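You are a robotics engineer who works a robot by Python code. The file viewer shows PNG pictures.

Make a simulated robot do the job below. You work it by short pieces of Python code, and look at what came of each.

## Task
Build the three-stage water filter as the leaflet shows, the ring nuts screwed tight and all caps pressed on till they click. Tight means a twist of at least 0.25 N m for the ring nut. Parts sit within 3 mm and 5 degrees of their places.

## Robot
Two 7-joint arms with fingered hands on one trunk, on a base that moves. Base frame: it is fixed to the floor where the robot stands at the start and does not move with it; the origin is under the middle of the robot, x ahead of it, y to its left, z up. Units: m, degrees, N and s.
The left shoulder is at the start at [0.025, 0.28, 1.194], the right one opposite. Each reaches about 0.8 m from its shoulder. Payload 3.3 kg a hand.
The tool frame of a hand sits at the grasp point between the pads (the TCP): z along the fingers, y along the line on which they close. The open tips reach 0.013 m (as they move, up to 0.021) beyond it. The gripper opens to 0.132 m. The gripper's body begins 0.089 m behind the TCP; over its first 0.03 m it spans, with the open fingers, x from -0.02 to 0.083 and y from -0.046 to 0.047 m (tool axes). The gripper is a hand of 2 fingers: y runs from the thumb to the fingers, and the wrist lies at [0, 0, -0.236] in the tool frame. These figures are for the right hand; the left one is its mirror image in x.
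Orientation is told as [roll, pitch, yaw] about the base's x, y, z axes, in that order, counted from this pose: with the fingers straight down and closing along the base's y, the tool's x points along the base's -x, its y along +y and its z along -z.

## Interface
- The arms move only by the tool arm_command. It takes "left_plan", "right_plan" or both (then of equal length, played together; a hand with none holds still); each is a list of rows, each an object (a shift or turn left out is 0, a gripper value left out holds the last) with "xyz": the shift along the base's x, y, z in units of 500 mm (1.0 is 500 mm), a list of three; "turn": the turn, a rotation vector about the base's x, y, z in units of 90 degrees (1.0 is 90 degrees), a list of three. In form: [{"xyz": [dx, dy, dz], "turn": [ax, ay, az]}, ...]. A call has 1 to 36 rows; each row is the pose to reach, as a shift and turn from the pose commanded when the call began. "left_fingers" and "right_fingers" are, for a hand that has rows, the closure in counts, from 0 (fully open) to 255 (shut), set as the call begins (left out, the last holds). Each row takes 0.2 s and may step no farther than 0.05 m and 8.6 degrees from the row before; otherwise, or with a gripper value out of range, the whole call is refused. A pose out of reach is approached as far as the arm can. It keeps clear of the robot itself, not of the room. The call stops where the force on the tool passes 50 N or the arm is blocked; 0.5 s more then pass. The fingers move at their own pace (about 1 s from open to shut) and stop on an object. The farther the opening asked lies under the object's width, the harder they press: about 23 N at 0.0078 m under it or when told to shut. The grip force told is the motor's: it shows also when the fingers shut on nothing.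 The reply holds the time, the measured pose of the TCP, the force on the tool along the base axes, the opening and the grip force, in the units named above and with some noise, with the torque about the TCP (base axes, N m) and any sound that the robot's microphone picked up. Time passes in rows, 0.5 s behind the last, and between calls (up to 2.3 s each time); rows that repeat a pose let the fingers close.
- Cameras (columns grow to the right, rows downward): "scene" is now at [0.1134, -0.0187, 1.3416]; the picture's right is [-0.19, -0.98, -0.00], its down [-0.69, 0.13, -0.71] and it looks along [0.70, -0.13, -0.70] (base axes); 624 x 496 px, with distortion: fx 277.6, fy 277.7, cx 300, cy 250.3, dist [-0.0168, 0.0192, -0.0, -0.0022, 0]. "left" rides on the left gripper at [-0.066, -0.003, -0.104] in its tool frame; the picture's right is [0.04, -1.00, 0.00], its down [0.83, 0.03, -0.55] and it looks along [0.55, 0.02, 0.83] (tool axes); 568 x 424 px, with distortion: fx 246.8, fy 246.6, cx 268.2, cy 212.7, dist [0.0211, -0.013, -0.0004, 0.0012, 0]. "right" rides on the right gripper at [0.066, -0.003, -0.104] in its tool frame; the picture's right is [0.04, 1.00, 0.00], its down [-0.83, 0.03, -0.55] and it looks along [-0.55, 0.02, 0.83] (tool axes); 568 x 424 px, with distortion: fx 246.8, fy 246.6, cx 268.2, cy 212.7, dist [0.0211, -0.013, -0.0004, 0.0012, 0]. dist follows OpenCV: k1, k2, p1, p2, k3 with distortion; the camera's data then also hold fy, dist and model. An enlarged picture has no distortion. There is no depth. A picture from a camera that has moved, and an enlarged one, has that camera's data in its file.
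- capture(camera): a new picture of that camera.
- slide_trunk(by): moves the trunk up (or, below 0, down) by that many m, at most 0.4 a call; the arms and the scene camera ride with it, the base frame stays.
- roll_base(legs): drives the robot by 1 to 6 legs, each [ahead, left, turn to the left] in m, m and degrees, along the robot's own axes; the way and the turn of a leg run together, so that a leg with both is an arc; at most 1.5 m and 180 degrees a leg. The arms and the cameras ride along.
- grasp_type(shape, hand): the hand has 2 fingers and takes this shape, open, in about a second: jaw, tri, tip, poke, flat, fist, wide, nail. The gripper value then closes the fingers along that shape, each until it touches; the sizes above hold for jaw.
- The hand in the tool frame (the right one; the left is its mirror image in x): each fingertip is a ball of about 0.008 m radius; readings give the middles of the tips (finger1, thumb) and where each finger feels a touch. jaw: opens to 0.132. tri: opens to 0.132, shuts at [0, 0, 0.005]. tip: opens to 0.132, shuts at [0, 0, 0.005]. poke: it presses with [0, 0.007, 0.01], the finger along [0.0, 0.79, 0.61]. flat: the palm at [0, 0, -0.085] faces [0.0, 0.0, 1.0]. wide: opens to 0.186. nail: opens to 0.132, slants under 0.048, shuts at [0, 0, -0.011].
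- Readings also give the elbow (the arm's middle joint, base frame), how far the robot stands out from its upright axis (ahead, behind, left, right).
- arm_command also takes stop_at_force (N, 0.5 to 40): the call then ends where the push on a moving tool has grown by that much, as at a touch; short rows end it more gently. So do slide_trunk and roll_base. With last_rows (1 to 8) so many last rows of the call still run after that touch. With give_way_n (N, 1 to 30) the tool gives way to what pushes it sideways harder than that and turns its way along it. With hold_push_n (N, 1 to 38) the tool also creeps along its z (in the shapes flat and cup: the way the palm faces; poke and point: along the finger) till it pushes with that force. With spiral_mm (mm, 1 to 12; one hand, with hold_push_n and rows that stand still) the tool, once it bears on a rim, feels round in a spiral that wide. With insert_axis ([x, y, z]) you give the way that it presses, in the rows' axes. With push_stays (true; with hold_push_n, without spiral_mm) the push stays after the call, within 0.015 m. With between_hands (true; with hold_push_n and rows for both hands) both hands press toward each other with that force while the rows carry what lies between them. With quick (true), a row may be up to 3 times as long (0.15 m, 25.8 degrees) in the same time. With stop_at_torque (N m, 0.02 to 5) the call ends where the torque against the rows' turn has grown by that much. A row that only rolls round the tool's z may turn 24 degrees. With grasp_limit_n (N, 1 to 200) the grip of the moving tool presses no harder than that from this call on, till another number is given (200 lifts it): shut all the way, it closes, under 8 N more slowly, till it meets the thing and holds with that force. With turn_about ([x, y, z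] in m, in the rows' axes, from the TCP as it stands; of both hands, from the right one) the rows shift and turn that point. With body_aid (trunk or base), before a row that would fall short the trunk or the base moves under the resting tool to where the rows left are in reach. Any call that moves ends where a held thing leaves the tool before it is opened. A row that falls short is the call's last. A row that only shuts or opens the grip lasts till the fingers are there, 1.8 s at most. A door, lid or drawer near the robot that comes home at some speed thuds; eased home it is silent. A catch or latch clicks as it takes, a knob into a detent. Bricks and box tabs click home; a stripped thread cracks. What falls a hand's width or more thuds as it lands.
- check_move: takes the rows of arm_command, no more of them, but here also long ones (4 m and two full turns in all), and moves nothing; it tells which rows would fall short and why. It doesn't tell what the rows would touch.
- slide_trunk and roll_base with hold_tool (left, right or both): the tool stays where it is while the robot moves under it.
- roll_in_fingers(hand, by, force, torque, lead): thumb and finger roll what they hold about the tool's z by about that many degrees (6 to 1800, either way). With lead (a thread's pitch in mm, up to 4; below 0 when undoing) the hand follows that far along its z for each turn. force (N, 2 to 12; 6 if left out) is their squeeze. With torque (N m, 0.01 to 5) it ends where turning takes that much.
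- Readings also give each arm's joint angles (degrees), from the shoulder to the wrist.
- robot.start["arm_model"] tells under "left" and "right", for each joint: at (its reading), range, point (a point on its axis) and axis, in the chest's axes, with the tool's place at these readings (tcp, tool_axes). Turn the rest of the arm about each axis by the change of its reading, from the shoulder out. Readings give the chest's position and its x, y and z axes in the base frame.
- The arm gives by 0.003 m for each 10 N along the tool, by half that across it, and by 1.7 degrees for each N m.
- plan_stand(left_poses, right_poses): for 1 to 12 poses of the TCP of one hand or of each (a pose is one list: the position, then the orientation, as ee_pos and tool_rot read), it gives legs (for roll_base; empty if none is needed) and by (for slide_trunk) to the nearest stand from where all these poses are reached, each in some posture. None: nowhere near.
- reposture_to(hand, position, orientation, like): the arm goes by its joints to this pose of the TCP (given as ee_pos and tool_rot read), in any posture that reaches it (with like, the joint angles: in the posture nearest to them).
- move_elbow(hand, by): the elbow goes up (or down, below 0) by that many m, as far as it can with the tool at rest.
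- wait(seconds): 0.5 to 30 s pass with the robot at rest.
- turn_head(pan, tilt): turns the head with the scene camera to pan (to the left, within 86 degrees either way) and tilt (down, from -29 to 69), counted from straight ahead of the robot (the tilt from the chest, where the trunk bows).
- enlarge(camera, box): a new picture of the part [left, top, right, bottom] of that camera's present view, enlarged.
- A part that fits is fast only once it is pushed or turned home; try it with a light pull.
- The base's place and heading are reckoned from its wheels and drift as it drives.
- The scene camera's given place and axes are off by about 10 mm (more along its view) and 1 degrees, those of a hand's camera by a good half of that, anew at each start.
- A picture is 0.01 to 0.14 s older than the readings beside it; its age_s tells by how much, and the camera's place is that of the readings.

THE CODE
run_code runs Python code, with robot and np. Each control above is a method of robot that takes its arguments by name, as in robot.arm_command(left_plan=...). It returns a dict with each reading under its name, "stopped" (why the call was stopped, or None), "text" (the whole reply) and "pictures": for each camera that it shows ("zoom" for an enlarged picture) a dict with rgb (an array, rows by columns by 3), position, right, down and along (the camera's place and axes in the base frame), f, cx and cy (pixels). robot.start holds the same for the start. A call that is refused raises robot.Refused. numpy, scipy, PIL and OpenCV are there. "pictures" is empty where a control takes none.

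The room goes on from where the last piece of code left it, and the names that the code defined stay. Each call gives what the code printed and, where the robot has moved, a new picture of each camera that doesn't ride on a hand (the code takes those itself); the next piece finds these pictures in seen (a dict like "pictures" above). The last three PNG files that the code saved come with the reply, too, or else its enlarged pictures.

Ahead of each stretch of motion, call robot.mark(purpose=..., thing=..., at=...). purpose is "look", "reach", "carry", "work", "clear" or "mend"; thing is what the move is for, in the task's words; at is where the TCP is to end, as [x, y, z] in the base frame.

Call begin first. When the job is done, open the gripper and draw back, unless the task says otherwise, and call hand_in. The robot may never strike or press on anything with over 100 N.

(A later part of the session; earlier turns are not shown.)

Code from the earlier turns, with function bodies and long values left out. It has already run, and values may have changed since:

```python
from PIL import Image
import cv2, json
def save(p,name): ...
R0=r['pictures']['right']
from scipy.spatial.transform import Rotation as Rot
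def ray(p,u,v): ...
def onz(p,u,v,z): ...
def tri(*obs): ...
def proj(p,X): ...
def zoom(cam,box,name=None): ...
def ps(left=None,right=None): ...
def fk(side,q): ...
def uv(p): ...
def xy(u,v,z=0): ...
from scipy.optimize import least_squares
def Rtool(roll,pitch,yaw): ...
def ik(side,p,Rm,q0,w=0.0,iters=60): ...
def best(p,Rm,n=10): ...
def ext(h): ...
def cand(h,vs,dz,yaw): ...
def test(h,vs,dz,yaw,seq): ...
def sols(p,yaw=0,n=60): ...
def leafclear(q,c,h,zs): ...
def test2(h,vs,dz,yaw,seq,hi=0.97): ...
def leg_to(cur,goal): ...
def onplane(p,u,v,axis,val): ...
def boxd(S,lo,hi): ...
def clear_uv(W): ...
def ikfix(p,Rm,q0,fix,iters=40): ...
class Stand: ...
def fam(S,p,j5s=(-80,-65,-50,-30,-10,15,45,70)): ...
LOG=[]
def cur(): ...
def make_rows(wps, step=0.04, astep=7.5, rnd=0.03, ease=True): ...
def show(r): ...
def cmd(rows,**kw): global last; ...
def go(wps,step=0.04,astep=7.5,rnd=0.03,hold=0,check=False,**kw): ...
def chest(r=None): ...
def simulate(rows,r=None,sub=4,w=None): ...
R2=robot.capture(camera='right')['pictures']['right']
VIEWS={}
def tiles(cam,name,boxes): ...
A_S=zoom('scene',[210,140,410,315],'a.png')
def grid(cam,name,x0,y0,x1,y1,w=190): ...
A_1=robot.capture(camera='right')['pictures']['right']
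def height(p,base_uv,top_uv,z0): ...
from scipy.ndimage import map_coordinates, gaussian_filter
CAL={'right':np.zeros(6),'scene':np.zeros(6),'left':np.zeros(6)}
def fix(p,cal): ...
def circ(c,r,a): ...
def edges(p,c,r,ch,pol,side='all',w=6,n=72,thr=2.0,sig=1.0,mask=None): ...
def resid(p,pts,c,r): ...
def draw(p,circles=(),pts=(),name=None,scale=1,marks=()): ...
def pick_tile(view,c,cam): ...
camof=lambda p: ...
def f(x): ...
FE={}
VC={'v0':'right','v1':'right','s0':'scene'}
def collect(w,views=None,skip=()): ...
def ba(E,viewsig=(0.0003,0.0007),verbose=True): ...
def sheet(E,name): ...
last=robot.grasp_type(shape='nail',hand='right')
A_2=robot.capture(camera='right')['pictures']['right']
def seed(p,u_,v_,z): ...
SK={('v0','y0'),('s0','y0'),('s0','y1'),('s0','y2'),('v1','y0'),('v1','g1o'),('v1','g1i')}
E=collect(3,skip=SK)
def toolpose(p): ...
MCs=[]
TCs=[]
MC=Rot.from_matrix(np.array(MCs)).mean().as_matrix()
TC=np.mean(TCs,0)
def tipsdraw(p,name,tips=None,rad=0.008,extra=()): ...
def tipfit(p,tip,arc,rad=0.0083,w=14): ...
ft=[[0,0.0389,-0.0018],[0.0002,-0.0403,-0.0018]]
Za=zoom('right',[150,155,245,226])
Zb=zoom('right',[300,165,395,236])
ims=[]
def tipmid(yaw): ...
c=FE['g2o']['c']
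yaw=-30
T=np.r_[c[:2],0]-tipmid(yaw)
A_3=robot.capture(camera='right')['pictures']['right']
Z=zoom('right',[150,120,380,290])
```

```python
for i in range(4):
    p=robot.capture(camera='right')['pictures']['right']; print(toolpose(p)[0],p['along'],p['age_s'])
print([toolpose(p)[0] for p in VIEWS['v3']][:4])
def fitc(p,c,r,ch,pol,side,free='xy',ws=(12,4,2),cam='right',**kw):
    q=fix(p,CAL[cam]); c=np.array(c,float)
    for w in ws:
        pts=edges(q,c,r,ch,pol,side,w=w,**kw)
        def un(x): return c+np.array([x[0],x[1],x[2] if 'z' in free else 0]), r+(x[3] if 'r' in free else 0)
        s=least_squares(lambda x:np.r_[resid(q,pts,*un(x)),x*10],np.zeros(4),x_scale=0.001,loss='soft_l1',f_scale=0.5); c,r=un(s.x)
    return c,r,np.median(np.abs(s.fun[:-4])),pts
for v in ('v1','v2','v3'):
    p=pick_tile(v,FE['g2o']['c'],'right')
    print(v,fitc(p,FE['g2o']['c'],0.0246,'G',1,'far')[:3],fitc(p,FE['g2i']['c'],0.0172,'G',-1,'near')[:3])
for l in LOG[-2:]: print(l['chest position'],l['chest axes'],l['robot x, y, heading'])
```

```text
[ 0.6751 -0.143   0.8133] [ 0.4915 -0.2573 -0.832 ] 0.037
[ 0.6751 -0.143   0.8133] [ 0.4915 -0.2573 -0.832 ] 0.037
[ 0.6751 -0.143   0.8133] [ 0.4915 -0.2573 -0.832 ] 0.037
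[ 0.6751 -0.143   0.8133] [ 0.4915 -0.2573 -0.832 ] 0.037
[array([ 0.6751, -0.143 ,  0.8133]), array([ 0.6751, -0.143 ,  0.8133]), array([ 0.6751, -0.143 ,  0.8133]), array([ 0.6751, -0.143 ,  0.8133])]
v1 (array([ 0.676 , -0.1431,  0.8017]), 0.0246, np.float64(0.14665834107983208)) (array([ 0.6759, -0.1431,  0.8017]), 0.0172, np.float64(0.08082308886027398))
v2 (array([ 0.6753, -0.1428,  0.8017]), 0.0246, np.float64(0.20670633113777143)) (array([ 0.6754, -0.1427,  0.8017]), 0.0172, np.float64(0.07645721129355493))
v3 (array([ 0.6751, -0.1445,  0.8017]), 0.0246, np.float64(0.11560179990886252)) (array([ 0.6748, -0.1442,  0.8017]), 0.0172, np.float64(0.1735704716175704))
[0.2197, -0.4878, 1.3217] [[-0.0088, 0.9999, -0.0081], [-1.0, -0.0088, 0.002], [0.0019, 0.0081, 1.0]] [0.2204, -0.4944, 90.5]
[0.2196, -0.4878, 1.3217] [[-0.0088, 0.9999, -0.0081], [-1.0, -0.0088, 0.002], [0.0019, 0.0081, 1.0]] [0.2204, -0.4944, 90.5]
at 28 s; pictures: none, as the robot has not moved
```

```python
POSE=None
def cur():
    if POSE is not None and POSE[0] is last: return POSE[1].copy(),POSE[2]
    return np.array(last['right_ee_pos']),Rtool(*last['right_tool_rot'])
def sync(p):
    global POSE
    t,R=toolpose(p); POSE=(last,t,R); return t,R
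def still(n): return [{'xyz':[0,0,0]}]*n
def rel(d,n=1): return [{'xyz':(np.array(d)*(i+1)/n/0.5).tolist()} for i in range(n)]
r=cmd(rel([0,0,-0.003])*5,hold_push_n=3)
print(r['right_fingertips'])
```

```text
t 29.7 pos [ 0.6758 -0.1425  0.8124] rot [0.0, 0.0, -29.9] F [-0.4, 0.9, 2.7] T [-0.03, 0.0, -0.02] gap 0.0626 gf 0.0
   q [73.9, 53.9, -118.3, 77.3, -47.4, -1.2, 146.0] elbow uv [ 0.287 -0.397  1.255] stopped None
   > right_mean force: [0.56, -0.67, 4.58]
   > right_touch: [[0.0006, 0.0382, 0.0083], [0.0011, -0.0414, 0.008]]
   > right joints allow a turn about the tool's z of: [30.0, -330.0]
[[-0.0001, 0.0389, -0.0016], [0.0004, -0.0405, -0.002]]
at 30 s; pictures: scene
```

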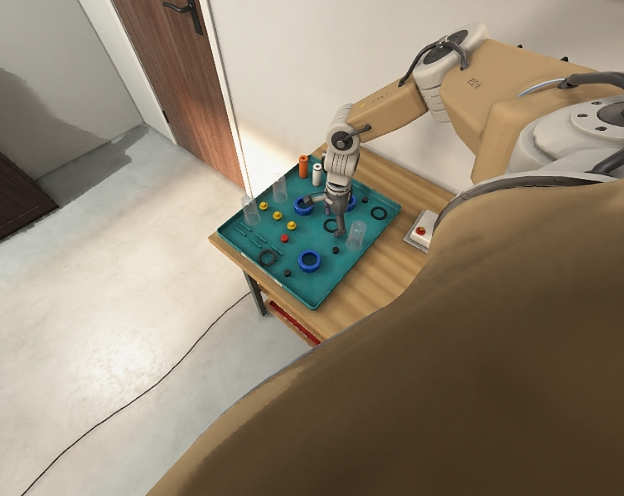

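```python
dz=0.0057
CAL['right'][:3]+=MC.T@np.array([0,0,-dz])
for fe in FE.values(): fe['c']=fe['c']+[0,0,dz]
r=cmd(still(6),hold_push_n=3,right_fingers=255,grasp_limit_n=5)
print(r['right_fingertips'])
Z=zoom('right',[150,120,380,290],'a.png')
```

```text
t 31.4 pos [ 0.6768 -0.1415  0.8111] rot [0.0, -0.1, -29.9] F [0.0, 0.4, 0.3] T [0.01, 0.0, 0.01] gap 0.0237 gf 0.0
   q [73.8, 53.8, -118.3, 77.1, -47.4, -1.2, 146.0] elbow uv [ 0.286 -0.396  1.256] stopped None
   > right_mean force: [0.06, -0.1, 0.2]
   > right joints allow a turn about the tool's z of: [30.0, -330.0]
[[-0.0003, 0.0169, -0.0107], [0.0, -0.022, -0.0108]]
at 32 s; pictures: scene, a.png
```

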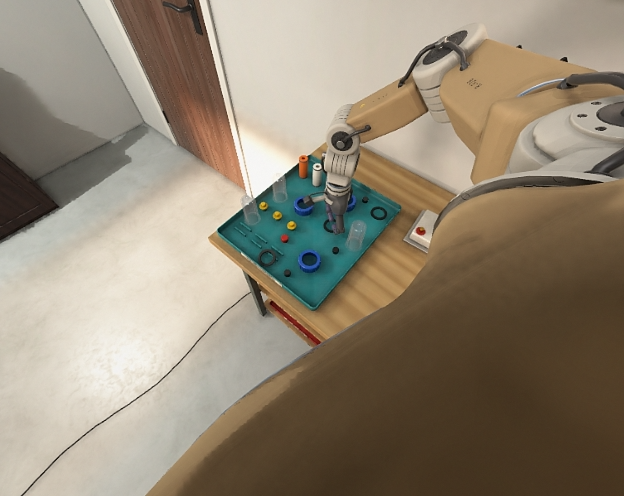

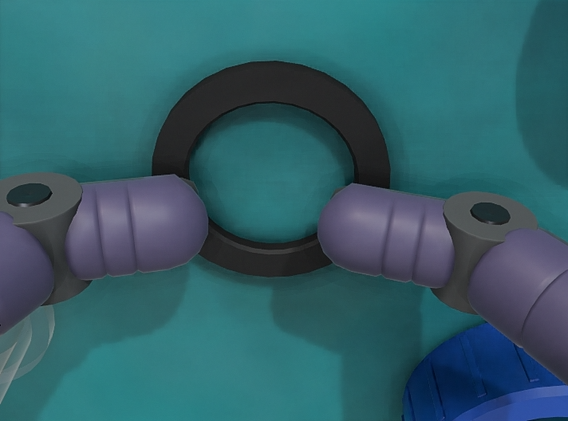

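```python
robot.mark(purpose='mend',thing='middle sealing ring',at=[0.6758,-0.1425,0.808])
r=cmd(rel([-0.001,-0.001,0.005])*5,right_fingers=153)
print(r['right_fingertips'])
Z=zoom('right',[150,120,380,290]); t,R=sync(Z)
c,rr,e,pts=fitc(Z,FE['g2i']['c'],0.0172,'G',-1,'near'); print(c,e,R.T@(c-t))
tipsdraw(Z,'a.png',extra=[(c,0.0246),(c,0.0172)])
```

```text
t 33.1 pos [ 0.6742 -0.1432  0.8149] rot [0.0, -0.1, -29.9] F [0.7, -0.6, 0.5] T [0.0, 0.0, 0.02] gap 0.0518 gf 0.0
   q [74.5, 54.4, -118.0, 78.6, -48.1, -1.8, 146.4] elbow uv [ 0.287 -0.4    1.258] stopped None
   > right_mean force: [0.02, -0.25, 0.01]
   > right joints allow a turn about the tool's z of: [30.0, -330.0]
[[0.0002, 0.0358, -0.0084], [0.0001, -0.0347, -0.0079]]
[ 0.675  -0.1425  0.8074] 0.20540695887480367 [-0.001  -0.0002  0.0084]
at 33 s; pictures: scene, a.png
```

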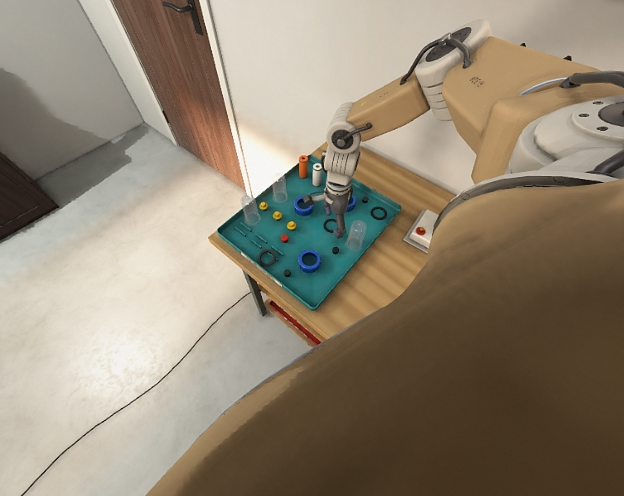

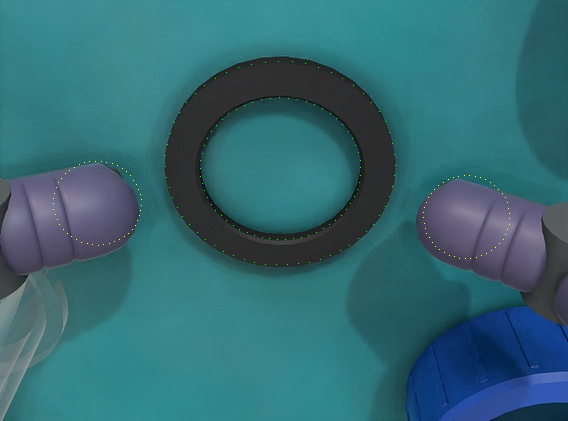

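```python
d=R@np.array([-0.001,-0.0007,0]); d[2]=-0.008
rows=rel(d,2); r=cmd(rows+[rows[-1]]*4,hold_push_n=4)
print(r['right_fingertips'])
Z=zoom('right',[150,120,380,290]); t,R=sync(Z)
c,rr,e,pts=fitc(Z,FE['g2i']['c'],0.0172,'G',-1,'near'); print(c,e,R.T@(c-t))
tipsdraw(Z,'a.png',extra=[(c,0.0246),(c,0.0172)])
```

```text
t 34.5 pos [ 0.6746 -0.1453  0.8051] rot [-0.1, 0.0, -29.9] F [-0.5, -0.2, 5.2] T [-0.04, 0.02, 0.02] gap 0.0517 gf 0.1
   q [72.5, 53.4, -117.9, 76.3, -46.5, -1.3, 145.6] elbow uv [ 0.284 -0.399  1.252] stopped None
   > right_mean force: [-0.27, -0.32, 2.88]
   > right_touch: [[-0.0003, 0.0327, 0.0008], [0.0001, -0.0308, 0.0006]]
   > right joints allow a turn about the tool's z of: [30.0, -330.0]
[[0.0002, 0.0358, -0.0084], [0.0001, -0.0347, -0.0079]]
[ 0.675  -0.143   0.8074] 0.121446562213706 [ 0.0008  0.0002 -0.004 ]
at 35 s; pictures: scene, a.png
```

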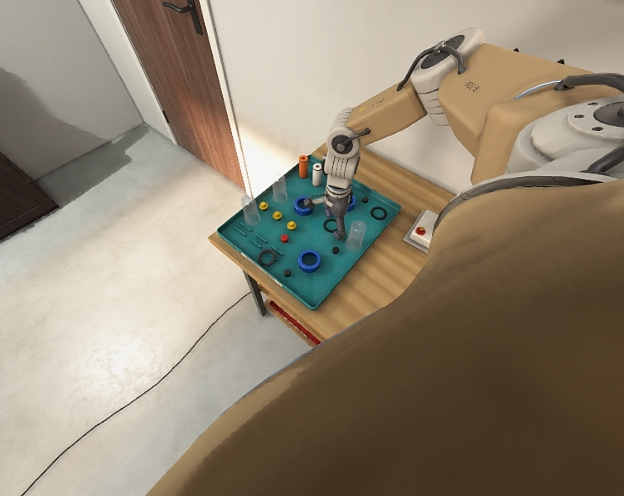

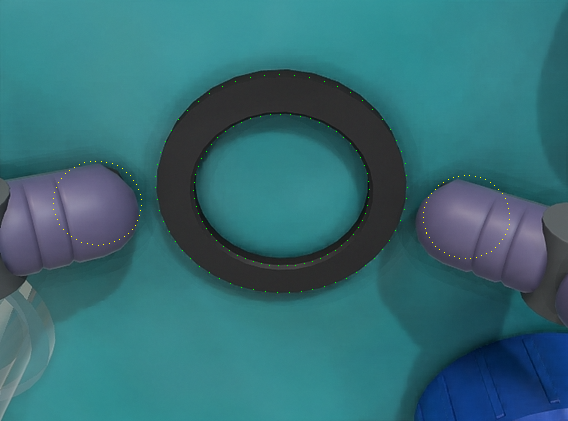

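```python
r=cmd(still(5),hold_push_n=4,right_fingers=166)
print(r['right_fingertips'])
Z=zoom('right',[150,120,380,290]); t,R=sync(Z)
c,rr,e,pts=fitc(Z,FE['g2i']['c'],0.0172,'G',-1,'near'); print(c,e,R.T@(c-t))
tipsdraw(Z,'a.png',extra=[(c,0.0246),(c,0.0172)])
```

```text
t 36.7 pos [ 0.676  -0.1451  0.8033] rot [-0.1, -0.1, -29.9] F [-1.1, -1.4, 3.0] T [0.01, -0.01, -0.01] gap 0.0408 gf 0.0
   q [72.2, 53.3, -117.9, 76.0, -46.3, -1.3, 145.5] elbow uv [ 0.286 -0.397  1.248] stopped None
   > right_mean force: [-0.54, -1.72, 4.06]
   > right_touch: [[0.0015, 0.0235, -0.0051], [0.0018, -0.0246, -0.0035]]
   > right joints allow a turn about the tool's z of: [30.0, -330.0]
[[-0.0002, 0.0296, -0.011], [0.0007, -0.029, -0.011]]
[ 0.6746 -0.1438  0.8074] 0.21186917680680686 [ 0.0011 -0.     -0.0042]
at 37 s; pictures: scene, a.png
```

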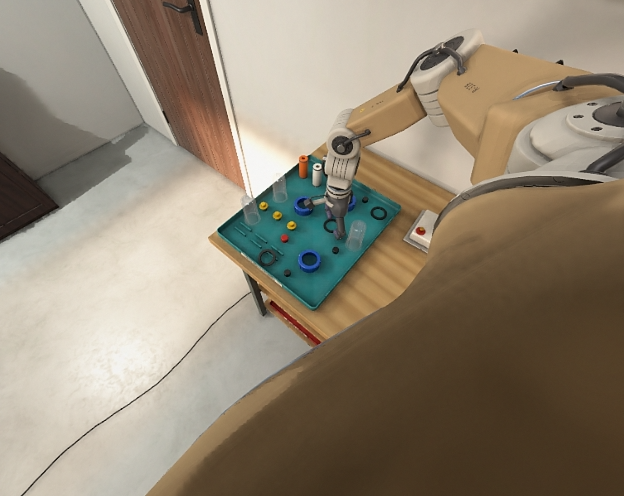

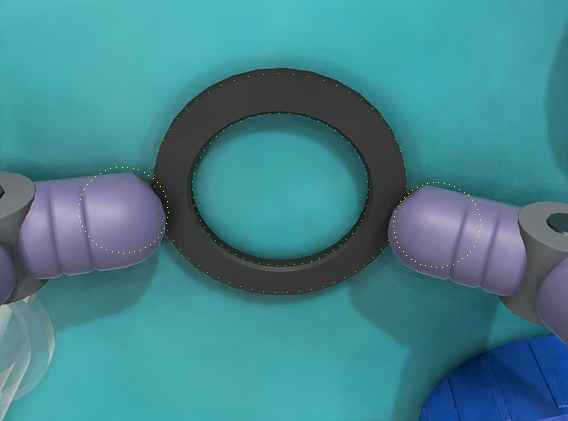

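```python
r=cmd(still(4),hold_push_n=3,right_fingers=255,grasp_limit_n=5)
print(r['right_fingertips'])
if r['right_finger_gap']>0.035:
    robot.mark(purpose='carry',thing='middle sealing ring',at=[0.88,-0.39,0.86])
    r=cmd(rel([0,0,0.024],3)); print(r['right_fingertips'])
Z=zoom('right',[150,120,380,290]); t,R=sync(Z)
tipsdraw(Z,'a.png')
```

```text
t 37.7 pos [ 0.676  -0.1451  0.8033] rot [-0.1, -0.1, -29.9] F [-0.7, -2.3, 3.5] T [0.02, -0.01, 0.0] gap 0.0408 gf 4.8
   q [72.2, 53.3, -117.9, 76.0, -46.3, -1.3, 145.5] elbow uv [ 0.286 -0.397  1.248] stopped None
   > right_mean force: [-0.66, -1.75, 3.32]
   > right_touch: [[0.0031, 0.0247, -0.0044], [0.0016, -0.0238, -0.0041]]
   > right joints allow a turn about the tool's z of: [30.0, -330.0]
[[-0.0002, 0.0296, -0.011], [0.0007, -0.029, -0.011]]
t 38.8 pos [ 0.6758 -0.1438  0.8253] rot [0.1, -0.1, -30.0] F [0.1, 0.0, 0.4] T [0.02, 0.04, -0.01] gap 0.0403 gf 4.9
   q [75.5, 55.9, -116.8, 80.5, -50.1, -2.5, 146.3] elbow uv [ 0.29  -0.404  1.263] stopped None
   > right_touch: [[0.0017, 0.0252, -0.0033], [0.002, -0.0237, -0.0039]]
   > right joints allow a turn about the tool's z of: [30.0, -330.0]
[[0.0003, 0.0282, -0.01], [0.0007, -0.029, -0.011]]
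at 39 s; pictures: scene, a.png
```

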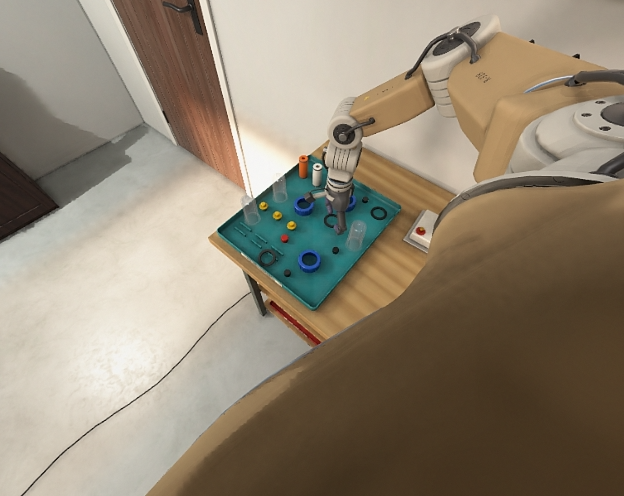

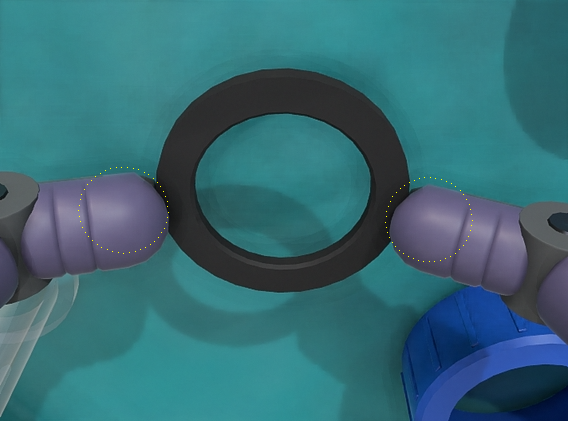

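```python
def tool_cam(p):
    # the picture with its camera given in the tool frame, flipped so that z is up (x -> -x, z -> -z)
    q=fix(p,CAL['right']); t,R=toolpose(p); F=np.diag([-1,1,-1.])@R.T
    q['position']=F@(q['position']-t)
    for k in ('right','down','along'): q[k]=F@q[k]
    return q
def rotcam(q,c,rv):
    Rm=Rot.from_rotvec(rv).as_matrix().T; q2=dict(q); q2['position']=c+Rm@(q['position']-c)
    for k in ('right','down','along'): q2[k]=Rm@q[k]
    return q2
def fit_multi(q,c,specs,free='xyz',ws=(10,4,2),name=None,tilt=(0,0),prior=3):
    # specs: (dz, r, channel, polarity, side, mask); one rigid body of coaxial circles
    x=np.r_[c,tilt]; m=np.array(['x' in free,'y' in free,'z' in free,'t' in free,'t' in free],float); sc=np.array([1,1,1,.05,.05])
    def cam(x): return rotcam(q,x[:3],[x[3],x[4],0])
    for w in ws:
        P_=[edges(cam(x),x[:3]+[0,0,s[0]],s[1],s[2],s[3],s[4],w=w,mask=s[5] if len(s)>5 else None) for s in specs]
        def f(d):
            y=x+d*m; qq=cam(y)
            return np.concatenate([resid(qq,pp,y[:3]+[0,0,s[0]],s[1]) for s,pp in zip(specs,P_) if len(pp)]+[d*sc*prior])
        s_=least_squares(f,np.zeros(5),x_scale=[.001,.001,.001,.02,.02],loss='soft_l1',f_scale=0.4); x=x+s_.x*m
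    im=draw(cam(x),[(x[:3]+[0,0,s[0]],s[1]) for s in specs],P_,name)
    return x,float(np.median(np.abs(s_.fun[:-5]))),sum(len(p) for p in P_)
nof=lambda a:np.abs(np.sin(a))<0.9
RING=[(0,0.0246,'G',1,'far',nof),(0,0.0172,'G',-1,'near')]
print(fit_multi(tool_cam(Z),[-0.001,0,0.004],RING,'xyzt',name='a.png'))
for th_ in (0.002,0.003,0.004):
    print(th_,fit_multi(tool_cam(Z),[-0.001,0,0.004],RING+[(-th_,0.0246,'G',1,'near',nof),(-th_,0.0172,'G',-1,'far')],'xyzt'))
s1=seed(A_2,163,392,0.865); print(s1,uv(s1))
wp=[([0.676,-0.144,0.915],-30),([0.79,-0.22,0.92],-25),([0.865,-0.33,0.92],-15),([0.885,-0.385,0.915],-10)]
rows=make_rows(wp,rnd=0.04)
for o in simulate(rows): print(o[0].round(0),round(o[1],4),o[2].round(3),o[3].round(3))
print(robot.check_move(right_plan=rows)['text'])
```

```text
(array([-0.0017,  0.0005,  0.0055, -0.0121,  0.024 ]), 0.11560627786922868, 57)
0.002 (array([-0.0015,  0.0005,  0.0049, -0.0134,  0.0135]), 0.4449486224874188, 109)
0.003 (array([-0.0013,  0.0005,  0.0049, -0.0122,  0.014 ]), 0.3352967161525985, 114)
0.004 (array([-0.0008,  0.0005,  0.0042, -0.0069, -0.0301]), 0.7911723038167553, 92)
[ 0.8652 -0.3831  0.865 ] [ 0.4253 -0.5075  0.865 ]
[  79.   58. -116.   84.  -54.   -3.  147.] 0.0 [0.076 0.233 0.187] [ 0.3   -0.409  1.277]
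[  85.   61. -115.   90.  -60.   -3.  149.] 0.0 [0.062 0.233 0.194] [ 0.309 -0.419  1.295]
[  89.   67. -115.   94.  -64.   -2.  146.] 0.0 [0.051 0.233 0.197] [ 0.32  -0.441  1.309]
[  91.   72. -116.   94.  -65.   -2.  140.] 0.0 [0.049 0.233 0.195] [ 0.331 -0.469  1.312]
[  92.   78. -116.   93.  -65.   -1.  132.] 0.0 [0.048 0.233 0.193] [ 0.337 -0.494  1.313]
[  93.   83. -117.   91.  -65.   -0.  124.] 0.0 [0.047 0.233 0.192] [ 0.342 -0.519  1.313]
[  93.   88. -117.   90.  -65.   -0.  116.] 0.0 [0.048 0.229 0.191] [ 0.344 -0.547  1.312]
[  93.   93. -117.   90.  -66.   -0.  107.] 0.0 [0.049 0.223 0.19 ] [ 0.343 -0.574  1.311]
[  93.   98. -116.   88.  -66.    0.   98.] 0.0 [0.05  0.21  0.189] [ 0.34 -0.6   1.31]
[  92.  103. -116.   87.  -66.    1.   89.] 0.0 [0.05  0.196 0.189] [ 0.336 -0.623  1.31 ]
[  90.  107. -116.   85.  -64.    2.   80.] 0.0 [0.05  0.18  0.189] [ 0.33  -0.645  1.311]
[  90.  109. -116.   85.  -64.    3.   77.] 0.0 [0.049 0.174 0.189] [ 0.327 -0.653  1.312]
every row is in reach
right fingertips at the last pose, as now bent (base frame): [[0.89, -0.357, 0.925], [0.88, -0.414, 0.926]]
at 39 s; pictures: scene, a.png
```

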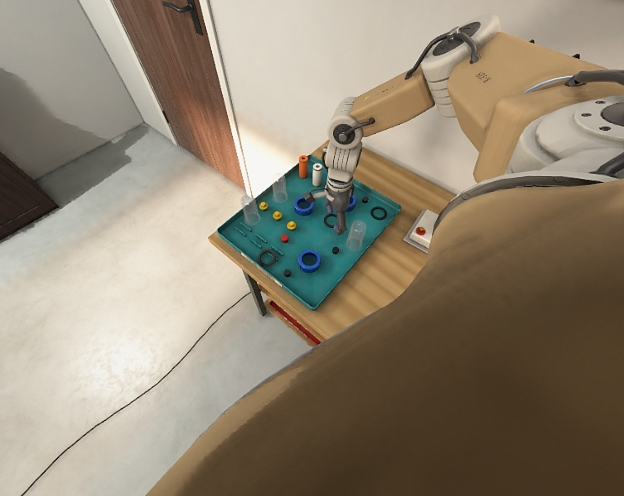

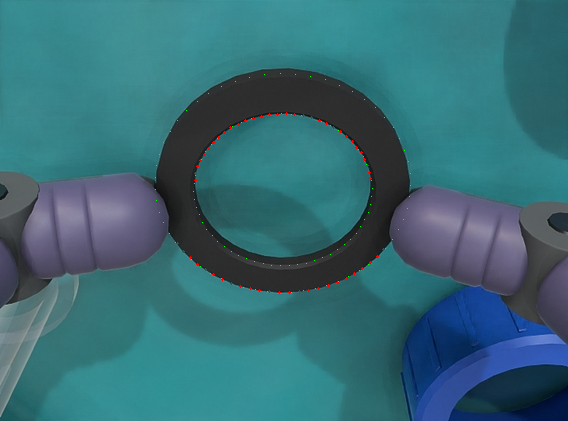

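```python
robot.mark(purpose='carry',thing='middle sealing ring',at=[0.875,-0.385,0.85])
r=go([([0.676,-0.144,0.915],-30),([0.79,-0.22,0.92],-30),([0.845,-0.32,0.92],-30)],rnd=0.04,check=True)
A_4=robot.capture(camera='right')['pictures']['right']; save(A_4,'a.png')
grid('right','v4',0,0,568,424); VC['v4']='right'
```

```text
t 41.1 pos [ 0.8443 -0.3208  0.9189] rot [-0.2, 0.3, -30.0] F [-0.2, -0.5, 0.1] T [0.01, 0.0, 0.0] gap 0.0403 gf 5.0
   q [88.5, 101.1, -112.5, 91.9, -65.6, -0.2, 111.1] elbow uv [ 0.338 -0.618  1.312] stopped None
   > right_touch: [[0.0022, 0.0242, -0.0034], [0.0017, -0.0227, -0.0039]]
   > right joints allow a turn about the tool's z of: [60.0, -280.0]
at 41 s; pictures: scene, a.png
```

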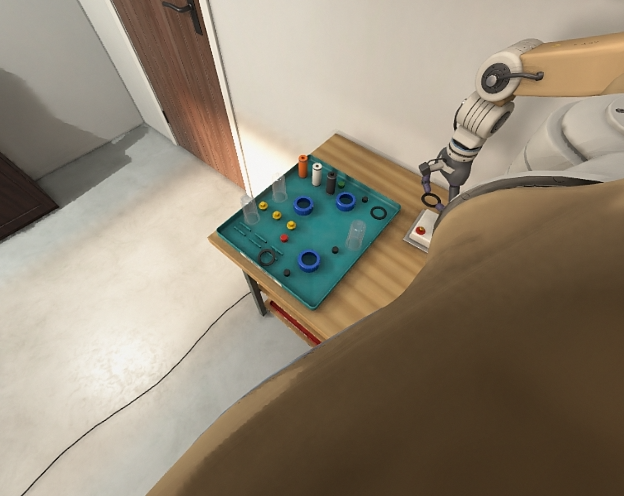

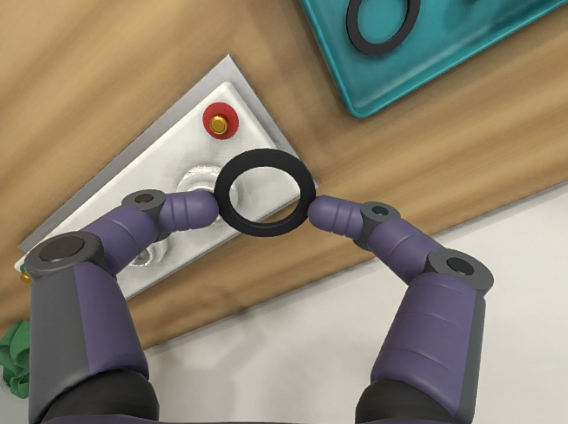

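```python
Za=zoom('right',[160,85,300,240],'a.png')
p=pick_tile('v2',np.array([0.85,-0.37,0.86]),'right'); save(p,'b.png'); Zb=p
p=pick_tile('s0',np.array([0.80,-0.3,0.81]),'scene'); 
Zc=zoom('scene',[385,170,489,253],'c.png')
```

```text
at 41 s; pictures: a.png, b.png, c.png
```

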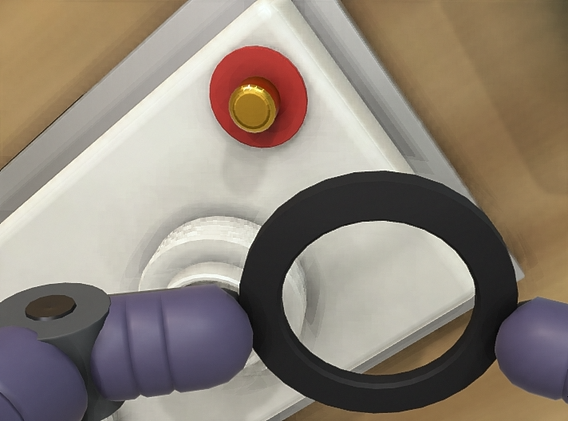

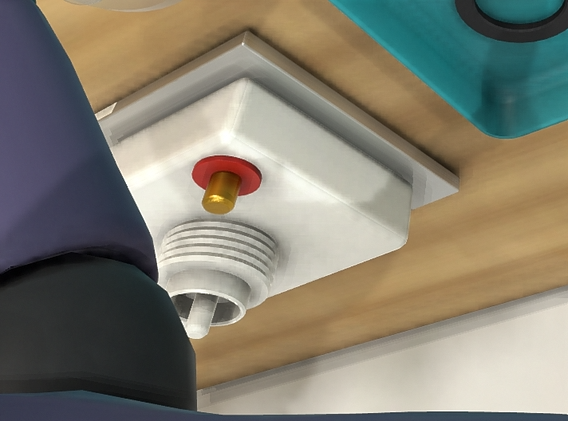

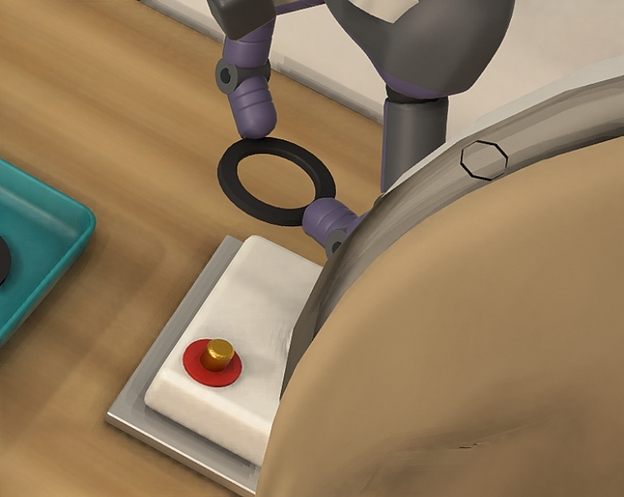

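```python
F=lambda p:fix(p,CAL[camof(p)])
print('pin top',tri((F(Za),252,110),(F(Zb),217,205),(F(Zc),220,348)))
print('red disc',tri((F(Za),258.5,96.5),(F(Zb),226,176),(F(Zc),212,362)))
print('plate',tri((F(Za),524,277),(F(Zb),459,183),(F(Zc),229,236)))
for z in (0.84,0.85,0.86,0.87,0.88):
    print(z,onz(F(Zb),197,333,z),onz(F(Za),223,298,z))
```

```text
pin top (array([ 0.8137, -0.3423,  0.8486]), [0.0003, 0.0017, 0.0019])
red disc (array([ 0.8133, -0.3423,  0.8379]), [0.0003, 0.0017, 0.0016])
plate (array([ 0.9173, -0.3003,  0.8025]), [0.0009, 0.0006, 0.0011])
0.84 [ 0.9187 -0.4473  0.84  ] [ 0.8595 -0.3858  0.84  ]
0.85 [ 0.899  -0.4254  0.85  ] [ 0.8558 -0.3807  0.85  ]
0.86 [ 0.8793 -0.4034  0.86  ] [ 0.8522 -0.3756  0.86  ]
0.87 [ 0.8595 -0.3814  0.87  ] [ 0.8485 -0.3705  0.87  ]
0.88 [ 0.8398 -0.3594  0.88  ] [ 0.8448 -0.3654  0.88  ]
at 41 s; pictures: none, as the robot has not moved
```

```python
r=go([([0.860,-0.383,0.90],-10)],step=0.03)
A_5=robot.capture(camera='right')['pictures']['right']; save(A_5,'a.png'); t,R=sync(A_5)
grid('right','v5',0,0,568,424); VC['v5']='right'
Z=zoom('right',[200,110,340,250],'b.png')
```

```text
t 42.4 pos [ 0.8599 -0.3816  0.9009] rot [0.3, 0.0, -10.2] F [-1.7, 0.2, -0.8] T [0.0, 0.0, 0.03] gap 0.0403 gf 5.0
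   q [86.5, 109.0, -118.1, 91.9, -57.9, 0.1, 83.3] elbow uv [ 0.322 -0.653  1.316] stopped None
   > right_touch: [[0.0034, 0.0247, -0.0033], [0.0018, -0.0233, -0.0027]]
   > right joints allow a turn about the tool's z of: [100.0, -260.0]
at 42 s; pictures: scene, a.png, b.png
```

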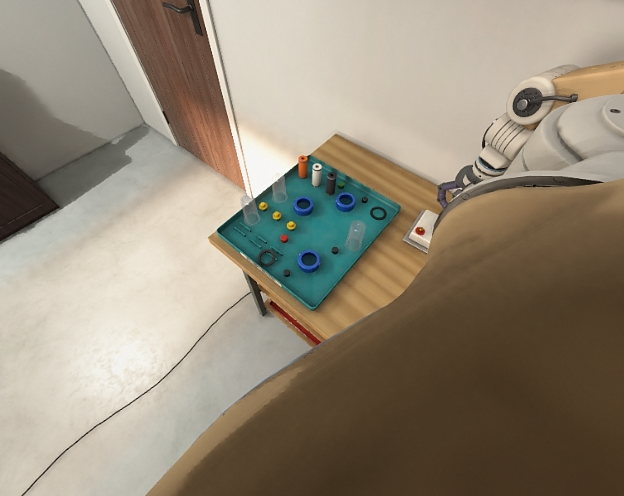

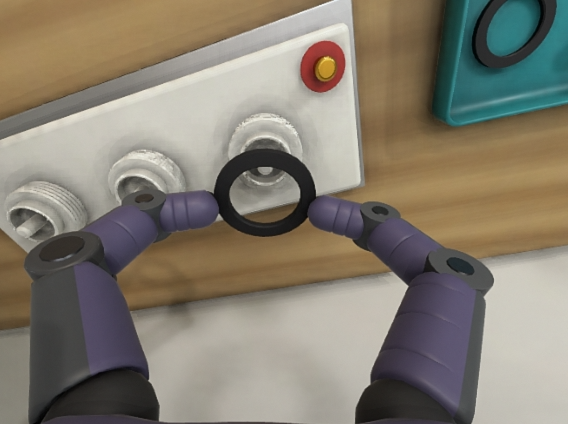

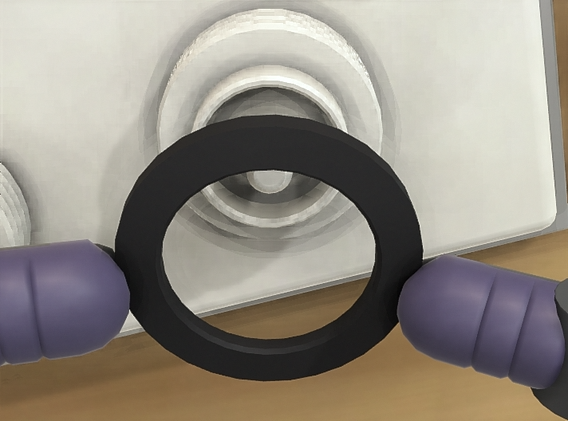

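```python
Z1=zoom('right',[215,108,315,183]); Z3=zoom('right',[0,175,100,250]); Z2=zoom('right',[100,140,200,215]); 
Image.fromarray(np.vstack([np.hstack([Z1['rgb'],Z2['rgb']]),np.hstack([Z3['rgb'],pick_tile('v4',np.array([0.869,-0.47,0.86]),'right')['rgb']])])).save('a.png')
FE['rd']=dict(c=np.array([0.8133,-0.3423,0.8379]),r=0.0125,rk='rd',ch='RG',pol=-1,side='far',zk='rd')
SK|={('v2','rd'),('v3','rd'),('v3','g1o'),('v3','g1i'),('v3','nutA'),('v4','g2o'),('v4','g2i'),('v5','g2o'),('v5','g2i'),('v4','nutA'),('v5','nutA'),('v1','rd'),('v4','nutB'),('v5','nutB')}
E=collect(10,skip=SK); ba(E,viewsig=(0.0005,0.001),verbose=False); E=collect(3,skip=SK); x=ba(E,viewsig=(0.0005,0.001)); sheet(E,'b.png')
```

```text
cal [ 2.2377  2.1983  2.7998 -1.6193  3.2946 -2.4094 -0.7572 -3.2937 -5.609  -9.8846 -2.8675  4.3113] 
 sd [0.52   2.5865 3.8358 1.485  1.8143 1.778  1.6247 2.8364 4.1237 2.1276 2.278  2.0761]
[('v0', 'nutB', 48, 0.16), ('v0', 'y1', 21, 0.15), ('v0', 'y2', 21, 0.12), ('v0', 'red', 22, 0.12), ('v1', 'nutA', 48, 0.12), ('v1', 'nutB', 46, 0.07), ('v1', 'nutC', 41, 0.4), ('v1', 'g2o', 22, 0.26), ('v1', 'g2i', 22, 0.1), ('v1', 'y1', 22, 0.12), ('v1', 'y2', 22, 0.08), ('v1', 'red', 22, 0.33), ('s0', 'nutA', 47, 0.25), ('s0', 'nutB', 45, 0.1), ('s0', 'nutC', 47, 0.25), ('s0', 'g2o', 22, 0.15), ('s0', 'g2i', 22, 0.1), ('s0', 'red', 22, 0.21), ('s0', 'g1o', 22, 0.27), ('s0', 'g1i', 22, 0.16), ('v2', 'nutA', 26, 0.13), ('v2', 'nutB', 18, 0.65), ('v2', 'g2o', 15, 0.11), ('v2', 'g2i', 10, 0.19), ('v2', 'g1o', 18, 0.1), ('v2', 'g1i', 14, 0.24), ('v3', 'g2o', 19, 0.21), ('v3', 'g2i', 17, 0.22), ('v4', 'g1o', 11, 0.4), ('v4', 'g1i', 15, 0.11), ('v4', 'rd', 22, 0.07), ('v5', 'g1i', 19, 0.11), ('v5', 'rd', 22, 0.11)]
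nutA [ 0.7636 -0.1183  0.825 ] 0.0205
nutB [ 0.6615 -0.0397  0.825 ] 0.0205
nutC [ 0.5382 -0.1837  0.825 ] 0.0205
g2o [ 0.6738 -0.1431  0.8044] 0.0245
g2i [ 0.6738 -0.1431  0.8044] 0.017
y0 [0.5755 0.0436 0.8181] 0.0129
y1 [ 0.579  -0.0127  0.8181] 0.0129
y2 [ 0.584  -0.0682  0.8181] 0.0129
red [ 0.5423 -0.0828  0.8148] 0.0102
g1o [ 0.8082 -0.2115  0.8044] 0.0245
g1i [ 0.8082 -0.2115  0.8044] 0.017
rd [ 0.8129 -0.3409  0.8367] 0.013
{'s0': array([-0.  , -0.01, -0.01, -0.04, -0.01,  0.02]), 'v0': array([-0.11, -0.19,  0.03,  0.1 ,  0.66,  0.14]), 'v1': array([ 0.32,  0.23, -0.02,  0.62,  0.23,  0.34]), 'v2': array([-0.7 ,  0.07, -0.58, -1.56, -2.06, -0.62]), 'v3': array([ 0.27,  0.1 , -0.02,  0.27,  0.35,  0.15]), 'v4': array([ 0.23,  0.06,  0.37, -0.2 , -0.06,  0.21]), 'v5': array([-0.19, -0.28,  0.13,  0.13, -0.1 , -0.35])}
at 42 s; pictures: a.png, b.png
```

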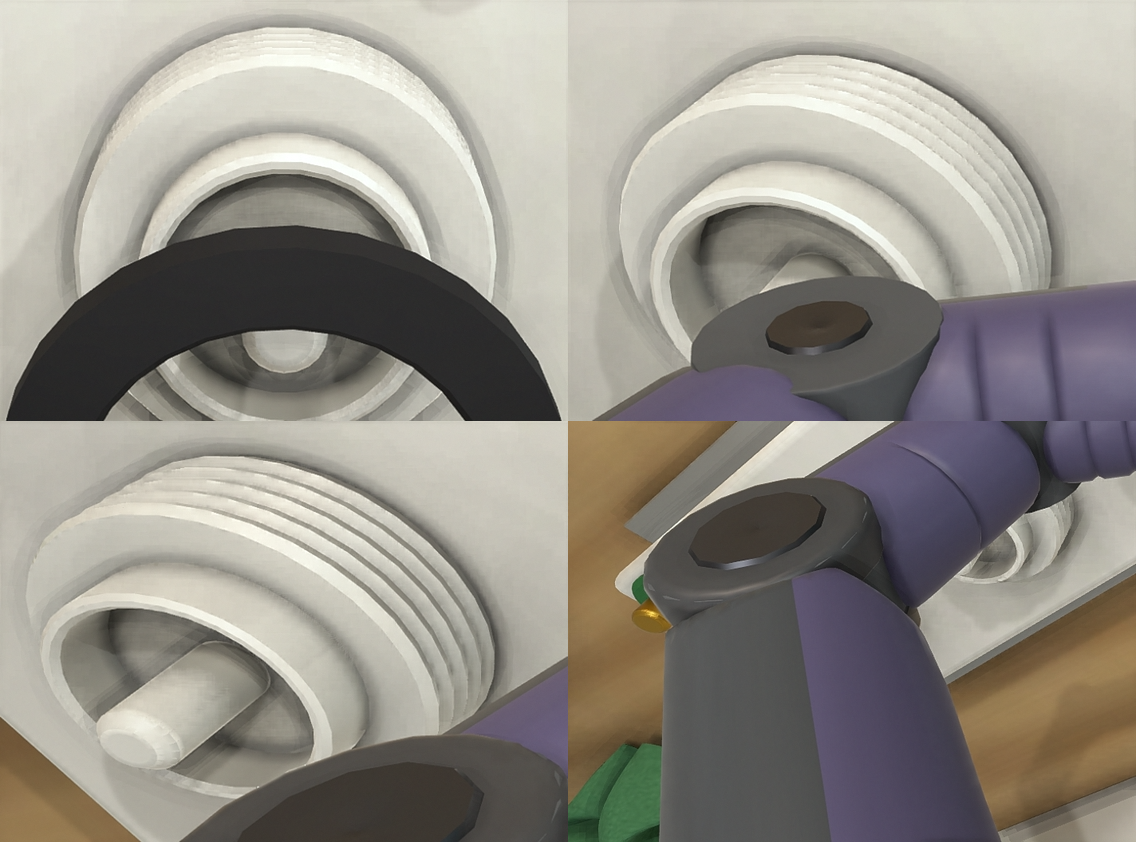

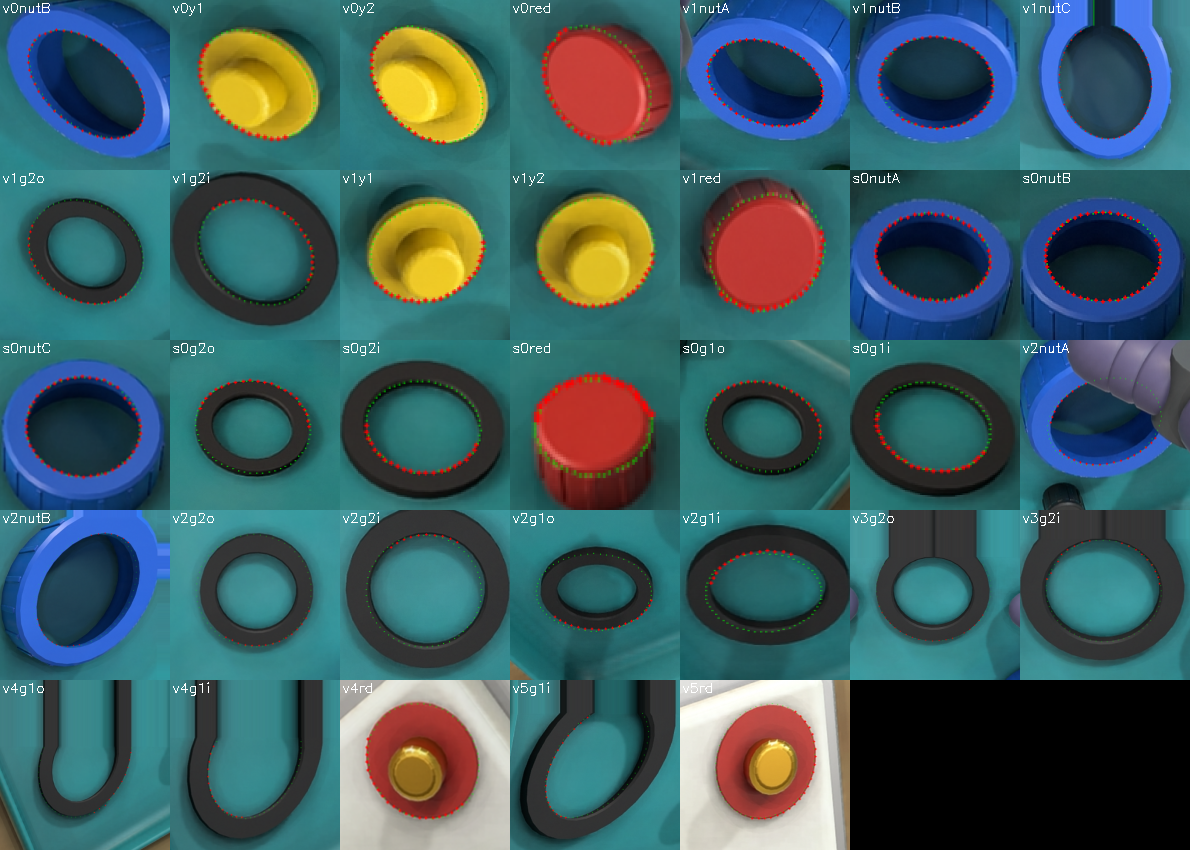

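```python
def regauge(key,ztrue):
    dz=ztrue-FE[key]['c'][2]; CAL['right'][:3]+=MC.T@np.array([0,0,-dz])
    q=fix(A_S,CAL['scene']); CAL['scene'][:3]+=np.stack([A_S['right'],A_S['down'],A_S['along']])@np.array([0,0,dz])
    for fe in FE.values(): fe['c']=fe['c']+[0,0,dz]
regauge('g2o',0.8073); print(CAL, FE['rd']['c'])
def circfit(q,pts,z,r=None):
    X=np.array([onz(q,*x,z) for x in pts])[:,:2]
    s=least_squares(lambda y:np.linalg.norm(X-y[:2],axis=1)-(r or y[2]),np.r_[X.mean(0),0.01],x_scale=0.001); return s.x,np.abs(s.fun).max()
in1=[(168,244),(200,203),(240,180),(285,173),(330,180),(370,204),(404,245),(240,387),(285,393),(325,387)]
inb=[(171,297),(190,293),(215,298),(237,311),(241,316),(225,323),(183,318)]
in3=[(61,660),(75,622),(120,608),(170,619),(220,645),(270,680),(305,715),(314,750),(290,780),(240,784),(95,712)]
for z in (0.852,0.856,0.86,0.864):
    print(z,circfit(F(Z1),in1,z),circfit(F(Zb),inb,z),circfit(F(Z3),[(a,b-421) for a,b in in3],z))
print(tri((F(Z1),284,343),(F(Zb),197,333)))
print(Z1['rgb'].shape)
```

```text
{'right': array([ 0.0022,  0.0038,  0.0004, -0.0016,  0.0033, -0.0024]), 'scene': array([-0.0008, -0.0048, -0.0081, -0.0099, -0.0029,  0.0043]), 'left': array([0., 0., 0., 0., 0., 0.])} [ 0.8129 -0.3409  0.8396]
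0.852 (array([ 0.8594, -0.381 ,  0.0139]), np.float64(0.0007516504876853031)) (array([ 0.8735, -0.3963,  0.0148]), np.float64(0.001695222050544917)) (array([ 0.8888, -0.5669,  0.0148]), np.float64(0.0012912661530674503))
0.856 (array([ 0.8579, -0.3808,  0.0135]), np.float64(0.0007323019263016043)) (array([ 0.8662, -0.3881,  0.0144]), np.float64(0.0016464695109309254)) (array([ 0.8865, -0.5618,  0.0144]), np.float64(0.0012580271021819765))
0.86 (array([ 0.8563, -0.3806,  0.0132]), np.float64(0.0007129533649669322)) (array([ 0.8588, -0.3799,  0.014 ]), np.float64(0.0015977169714596357)) (array([ 0.8842, -0.5568,  0.0141]), np.float64(0.0012247880512344395))
0.864 (array([ 0.8548, -0.3803,  0.0128]), np.float64(0.000693604803584727)) (array([ 0.8514, -0.3718,  0.0135]), np.float64(0.0015489644319070343)) (array([ 0.8818, -0.5518,  0.0137]), np.float64(0.0011915490003406998))
(array([ 0.8599, -0.3809,  0.8675]), [0.0003, 0.0003])
(421, 568, 3)
at 42 s; pictures: none, as the robot has not moved
```

```python
RING=[(0,0.0245,'L',1,'far',nof),(0,0.017,'L',-1,'near'),(-0.003,0.0245,'L',1,'near',nof),(-0.003,0.017,'L',-1,'far')]
h,e,n=fit_multi(tool_cam(Z),[-0.0015,0.0005,0.005],RING,'xyzt',name='a.png'); print(h,e,n)
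FL=np.diag([-1,1,-1.])
def held_world(h,R): return R@FL@np.array(h[:3])
t,R=cur(); goal=np.array([0.8575,-0.3807,0.873])-held_world(h,Rtool(0,0,-10)); print(goal)
r=go([(goal,-10)],step=0.02)
Z4=zoom('right',[205,125,330,245],'b.png'); t,R=sync(Z4)
grid('right','v6',0,0,568,424); VC['v6']='right'
```

```text
[-0.0021  0.0008  0.0034 -0.0142  0.0479] 0.7192338296890202 110
[ 0.8594 -0.3819  0.8696]
t 43.3 pos [ 0.8598 -0.383   0.8694] rot [-0.3, -0.1, -9.9] F [-0.5, 0.3, 0.4] T [-0.02, 0.03, 0.01] gap 0.0403 gf 5.8
   q [86.4, 104.3, -127.8, 88.7, -48.6, 1.6, 85.1] elbow uv [ 0.331 -0.634  1.31 ] stopped None
   > right_touch: [[0.0024, 0.0247, -0.0026], [0.0023, -0.0227, -0.003]]
   > right joints allow a turn about the tool's z of: [100.0, -260.0]
at 43 s; pictures: scene, a.png, b.png
```

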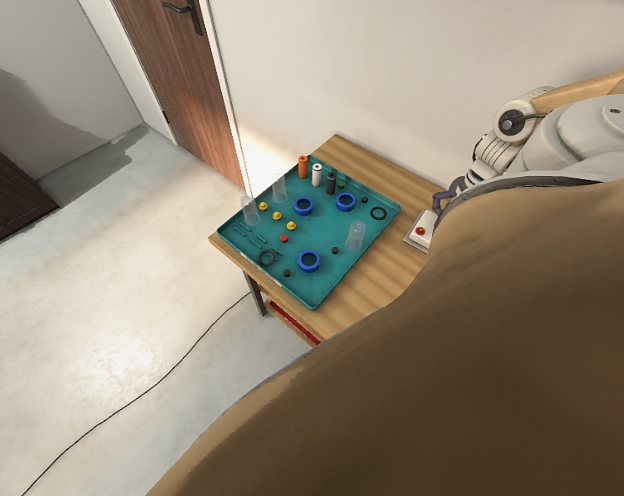

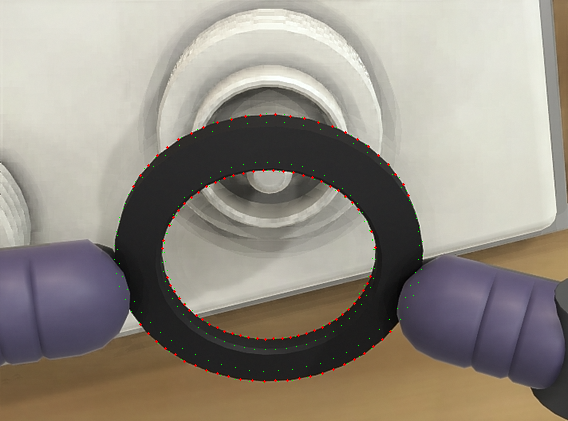

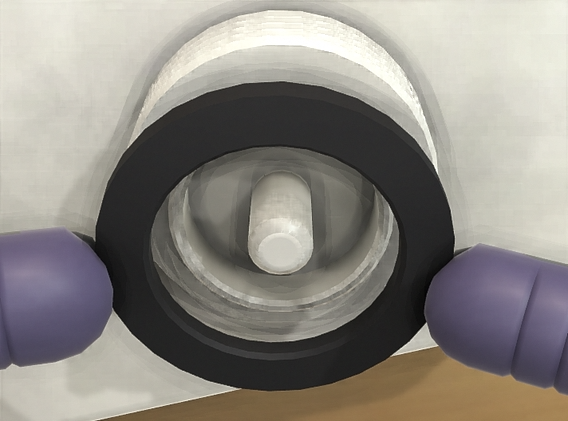

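```python
def prof(p,x0,y0,x1,y1,n=None):
    n=n or int(np.hypot(x1-x0,y1-y0))+1; L_=p['rgb'].astype(float).mean(2)
    return map_coordinates(L_,[np.linspace(y0,y1,n),np.linspace(x0,x1,n)],order=1)
def crop(p,box,s,name):
    im=p['rgb'][box[1]:box[3],box[0]:box[2]].astype(float); lo,hi=np.percentile(im,[1,99.5]); im=np.clip((im-lo)/(hi-lo),0,1)*255
    Image.fromarray(cv2.resize(im.astype(np.uint8),None,fx=s,fy=s,interpolation=cv2.INTER_CUBIC)).save(name)
q=F(Z4); q1=F(Z1); qb=F(Zb); q3=F(Z3)
def sock(c,zc=0.860):
    return [(np.r_[c,zc],0.014),(np.r_[c,zc],0.016),(np.r_[c,zc+0.009],0.003),(np.r_[c,zc-0.008],0.025),(np.r_[c,0.8386],0.0255)]
c0=np.array([0.8575,-0.3809])
a=draw(q,sock(c0),scale=1); b=draw(q1,sock(c0)); c_=draw(qb,sock(c0)); d=draw(q3,sock(np.array([0.8842,-0.5568])))
Image.fromarray(cv2.resize(np.vstack([np.hstack([a,b]),np.hstack([c_,d])]),None,fx=1.4,fy=1.4,interpolation=cv2.INTER_CUBIC)).save('a.png')
```

```text
at 43 s; pictures: a.png
```

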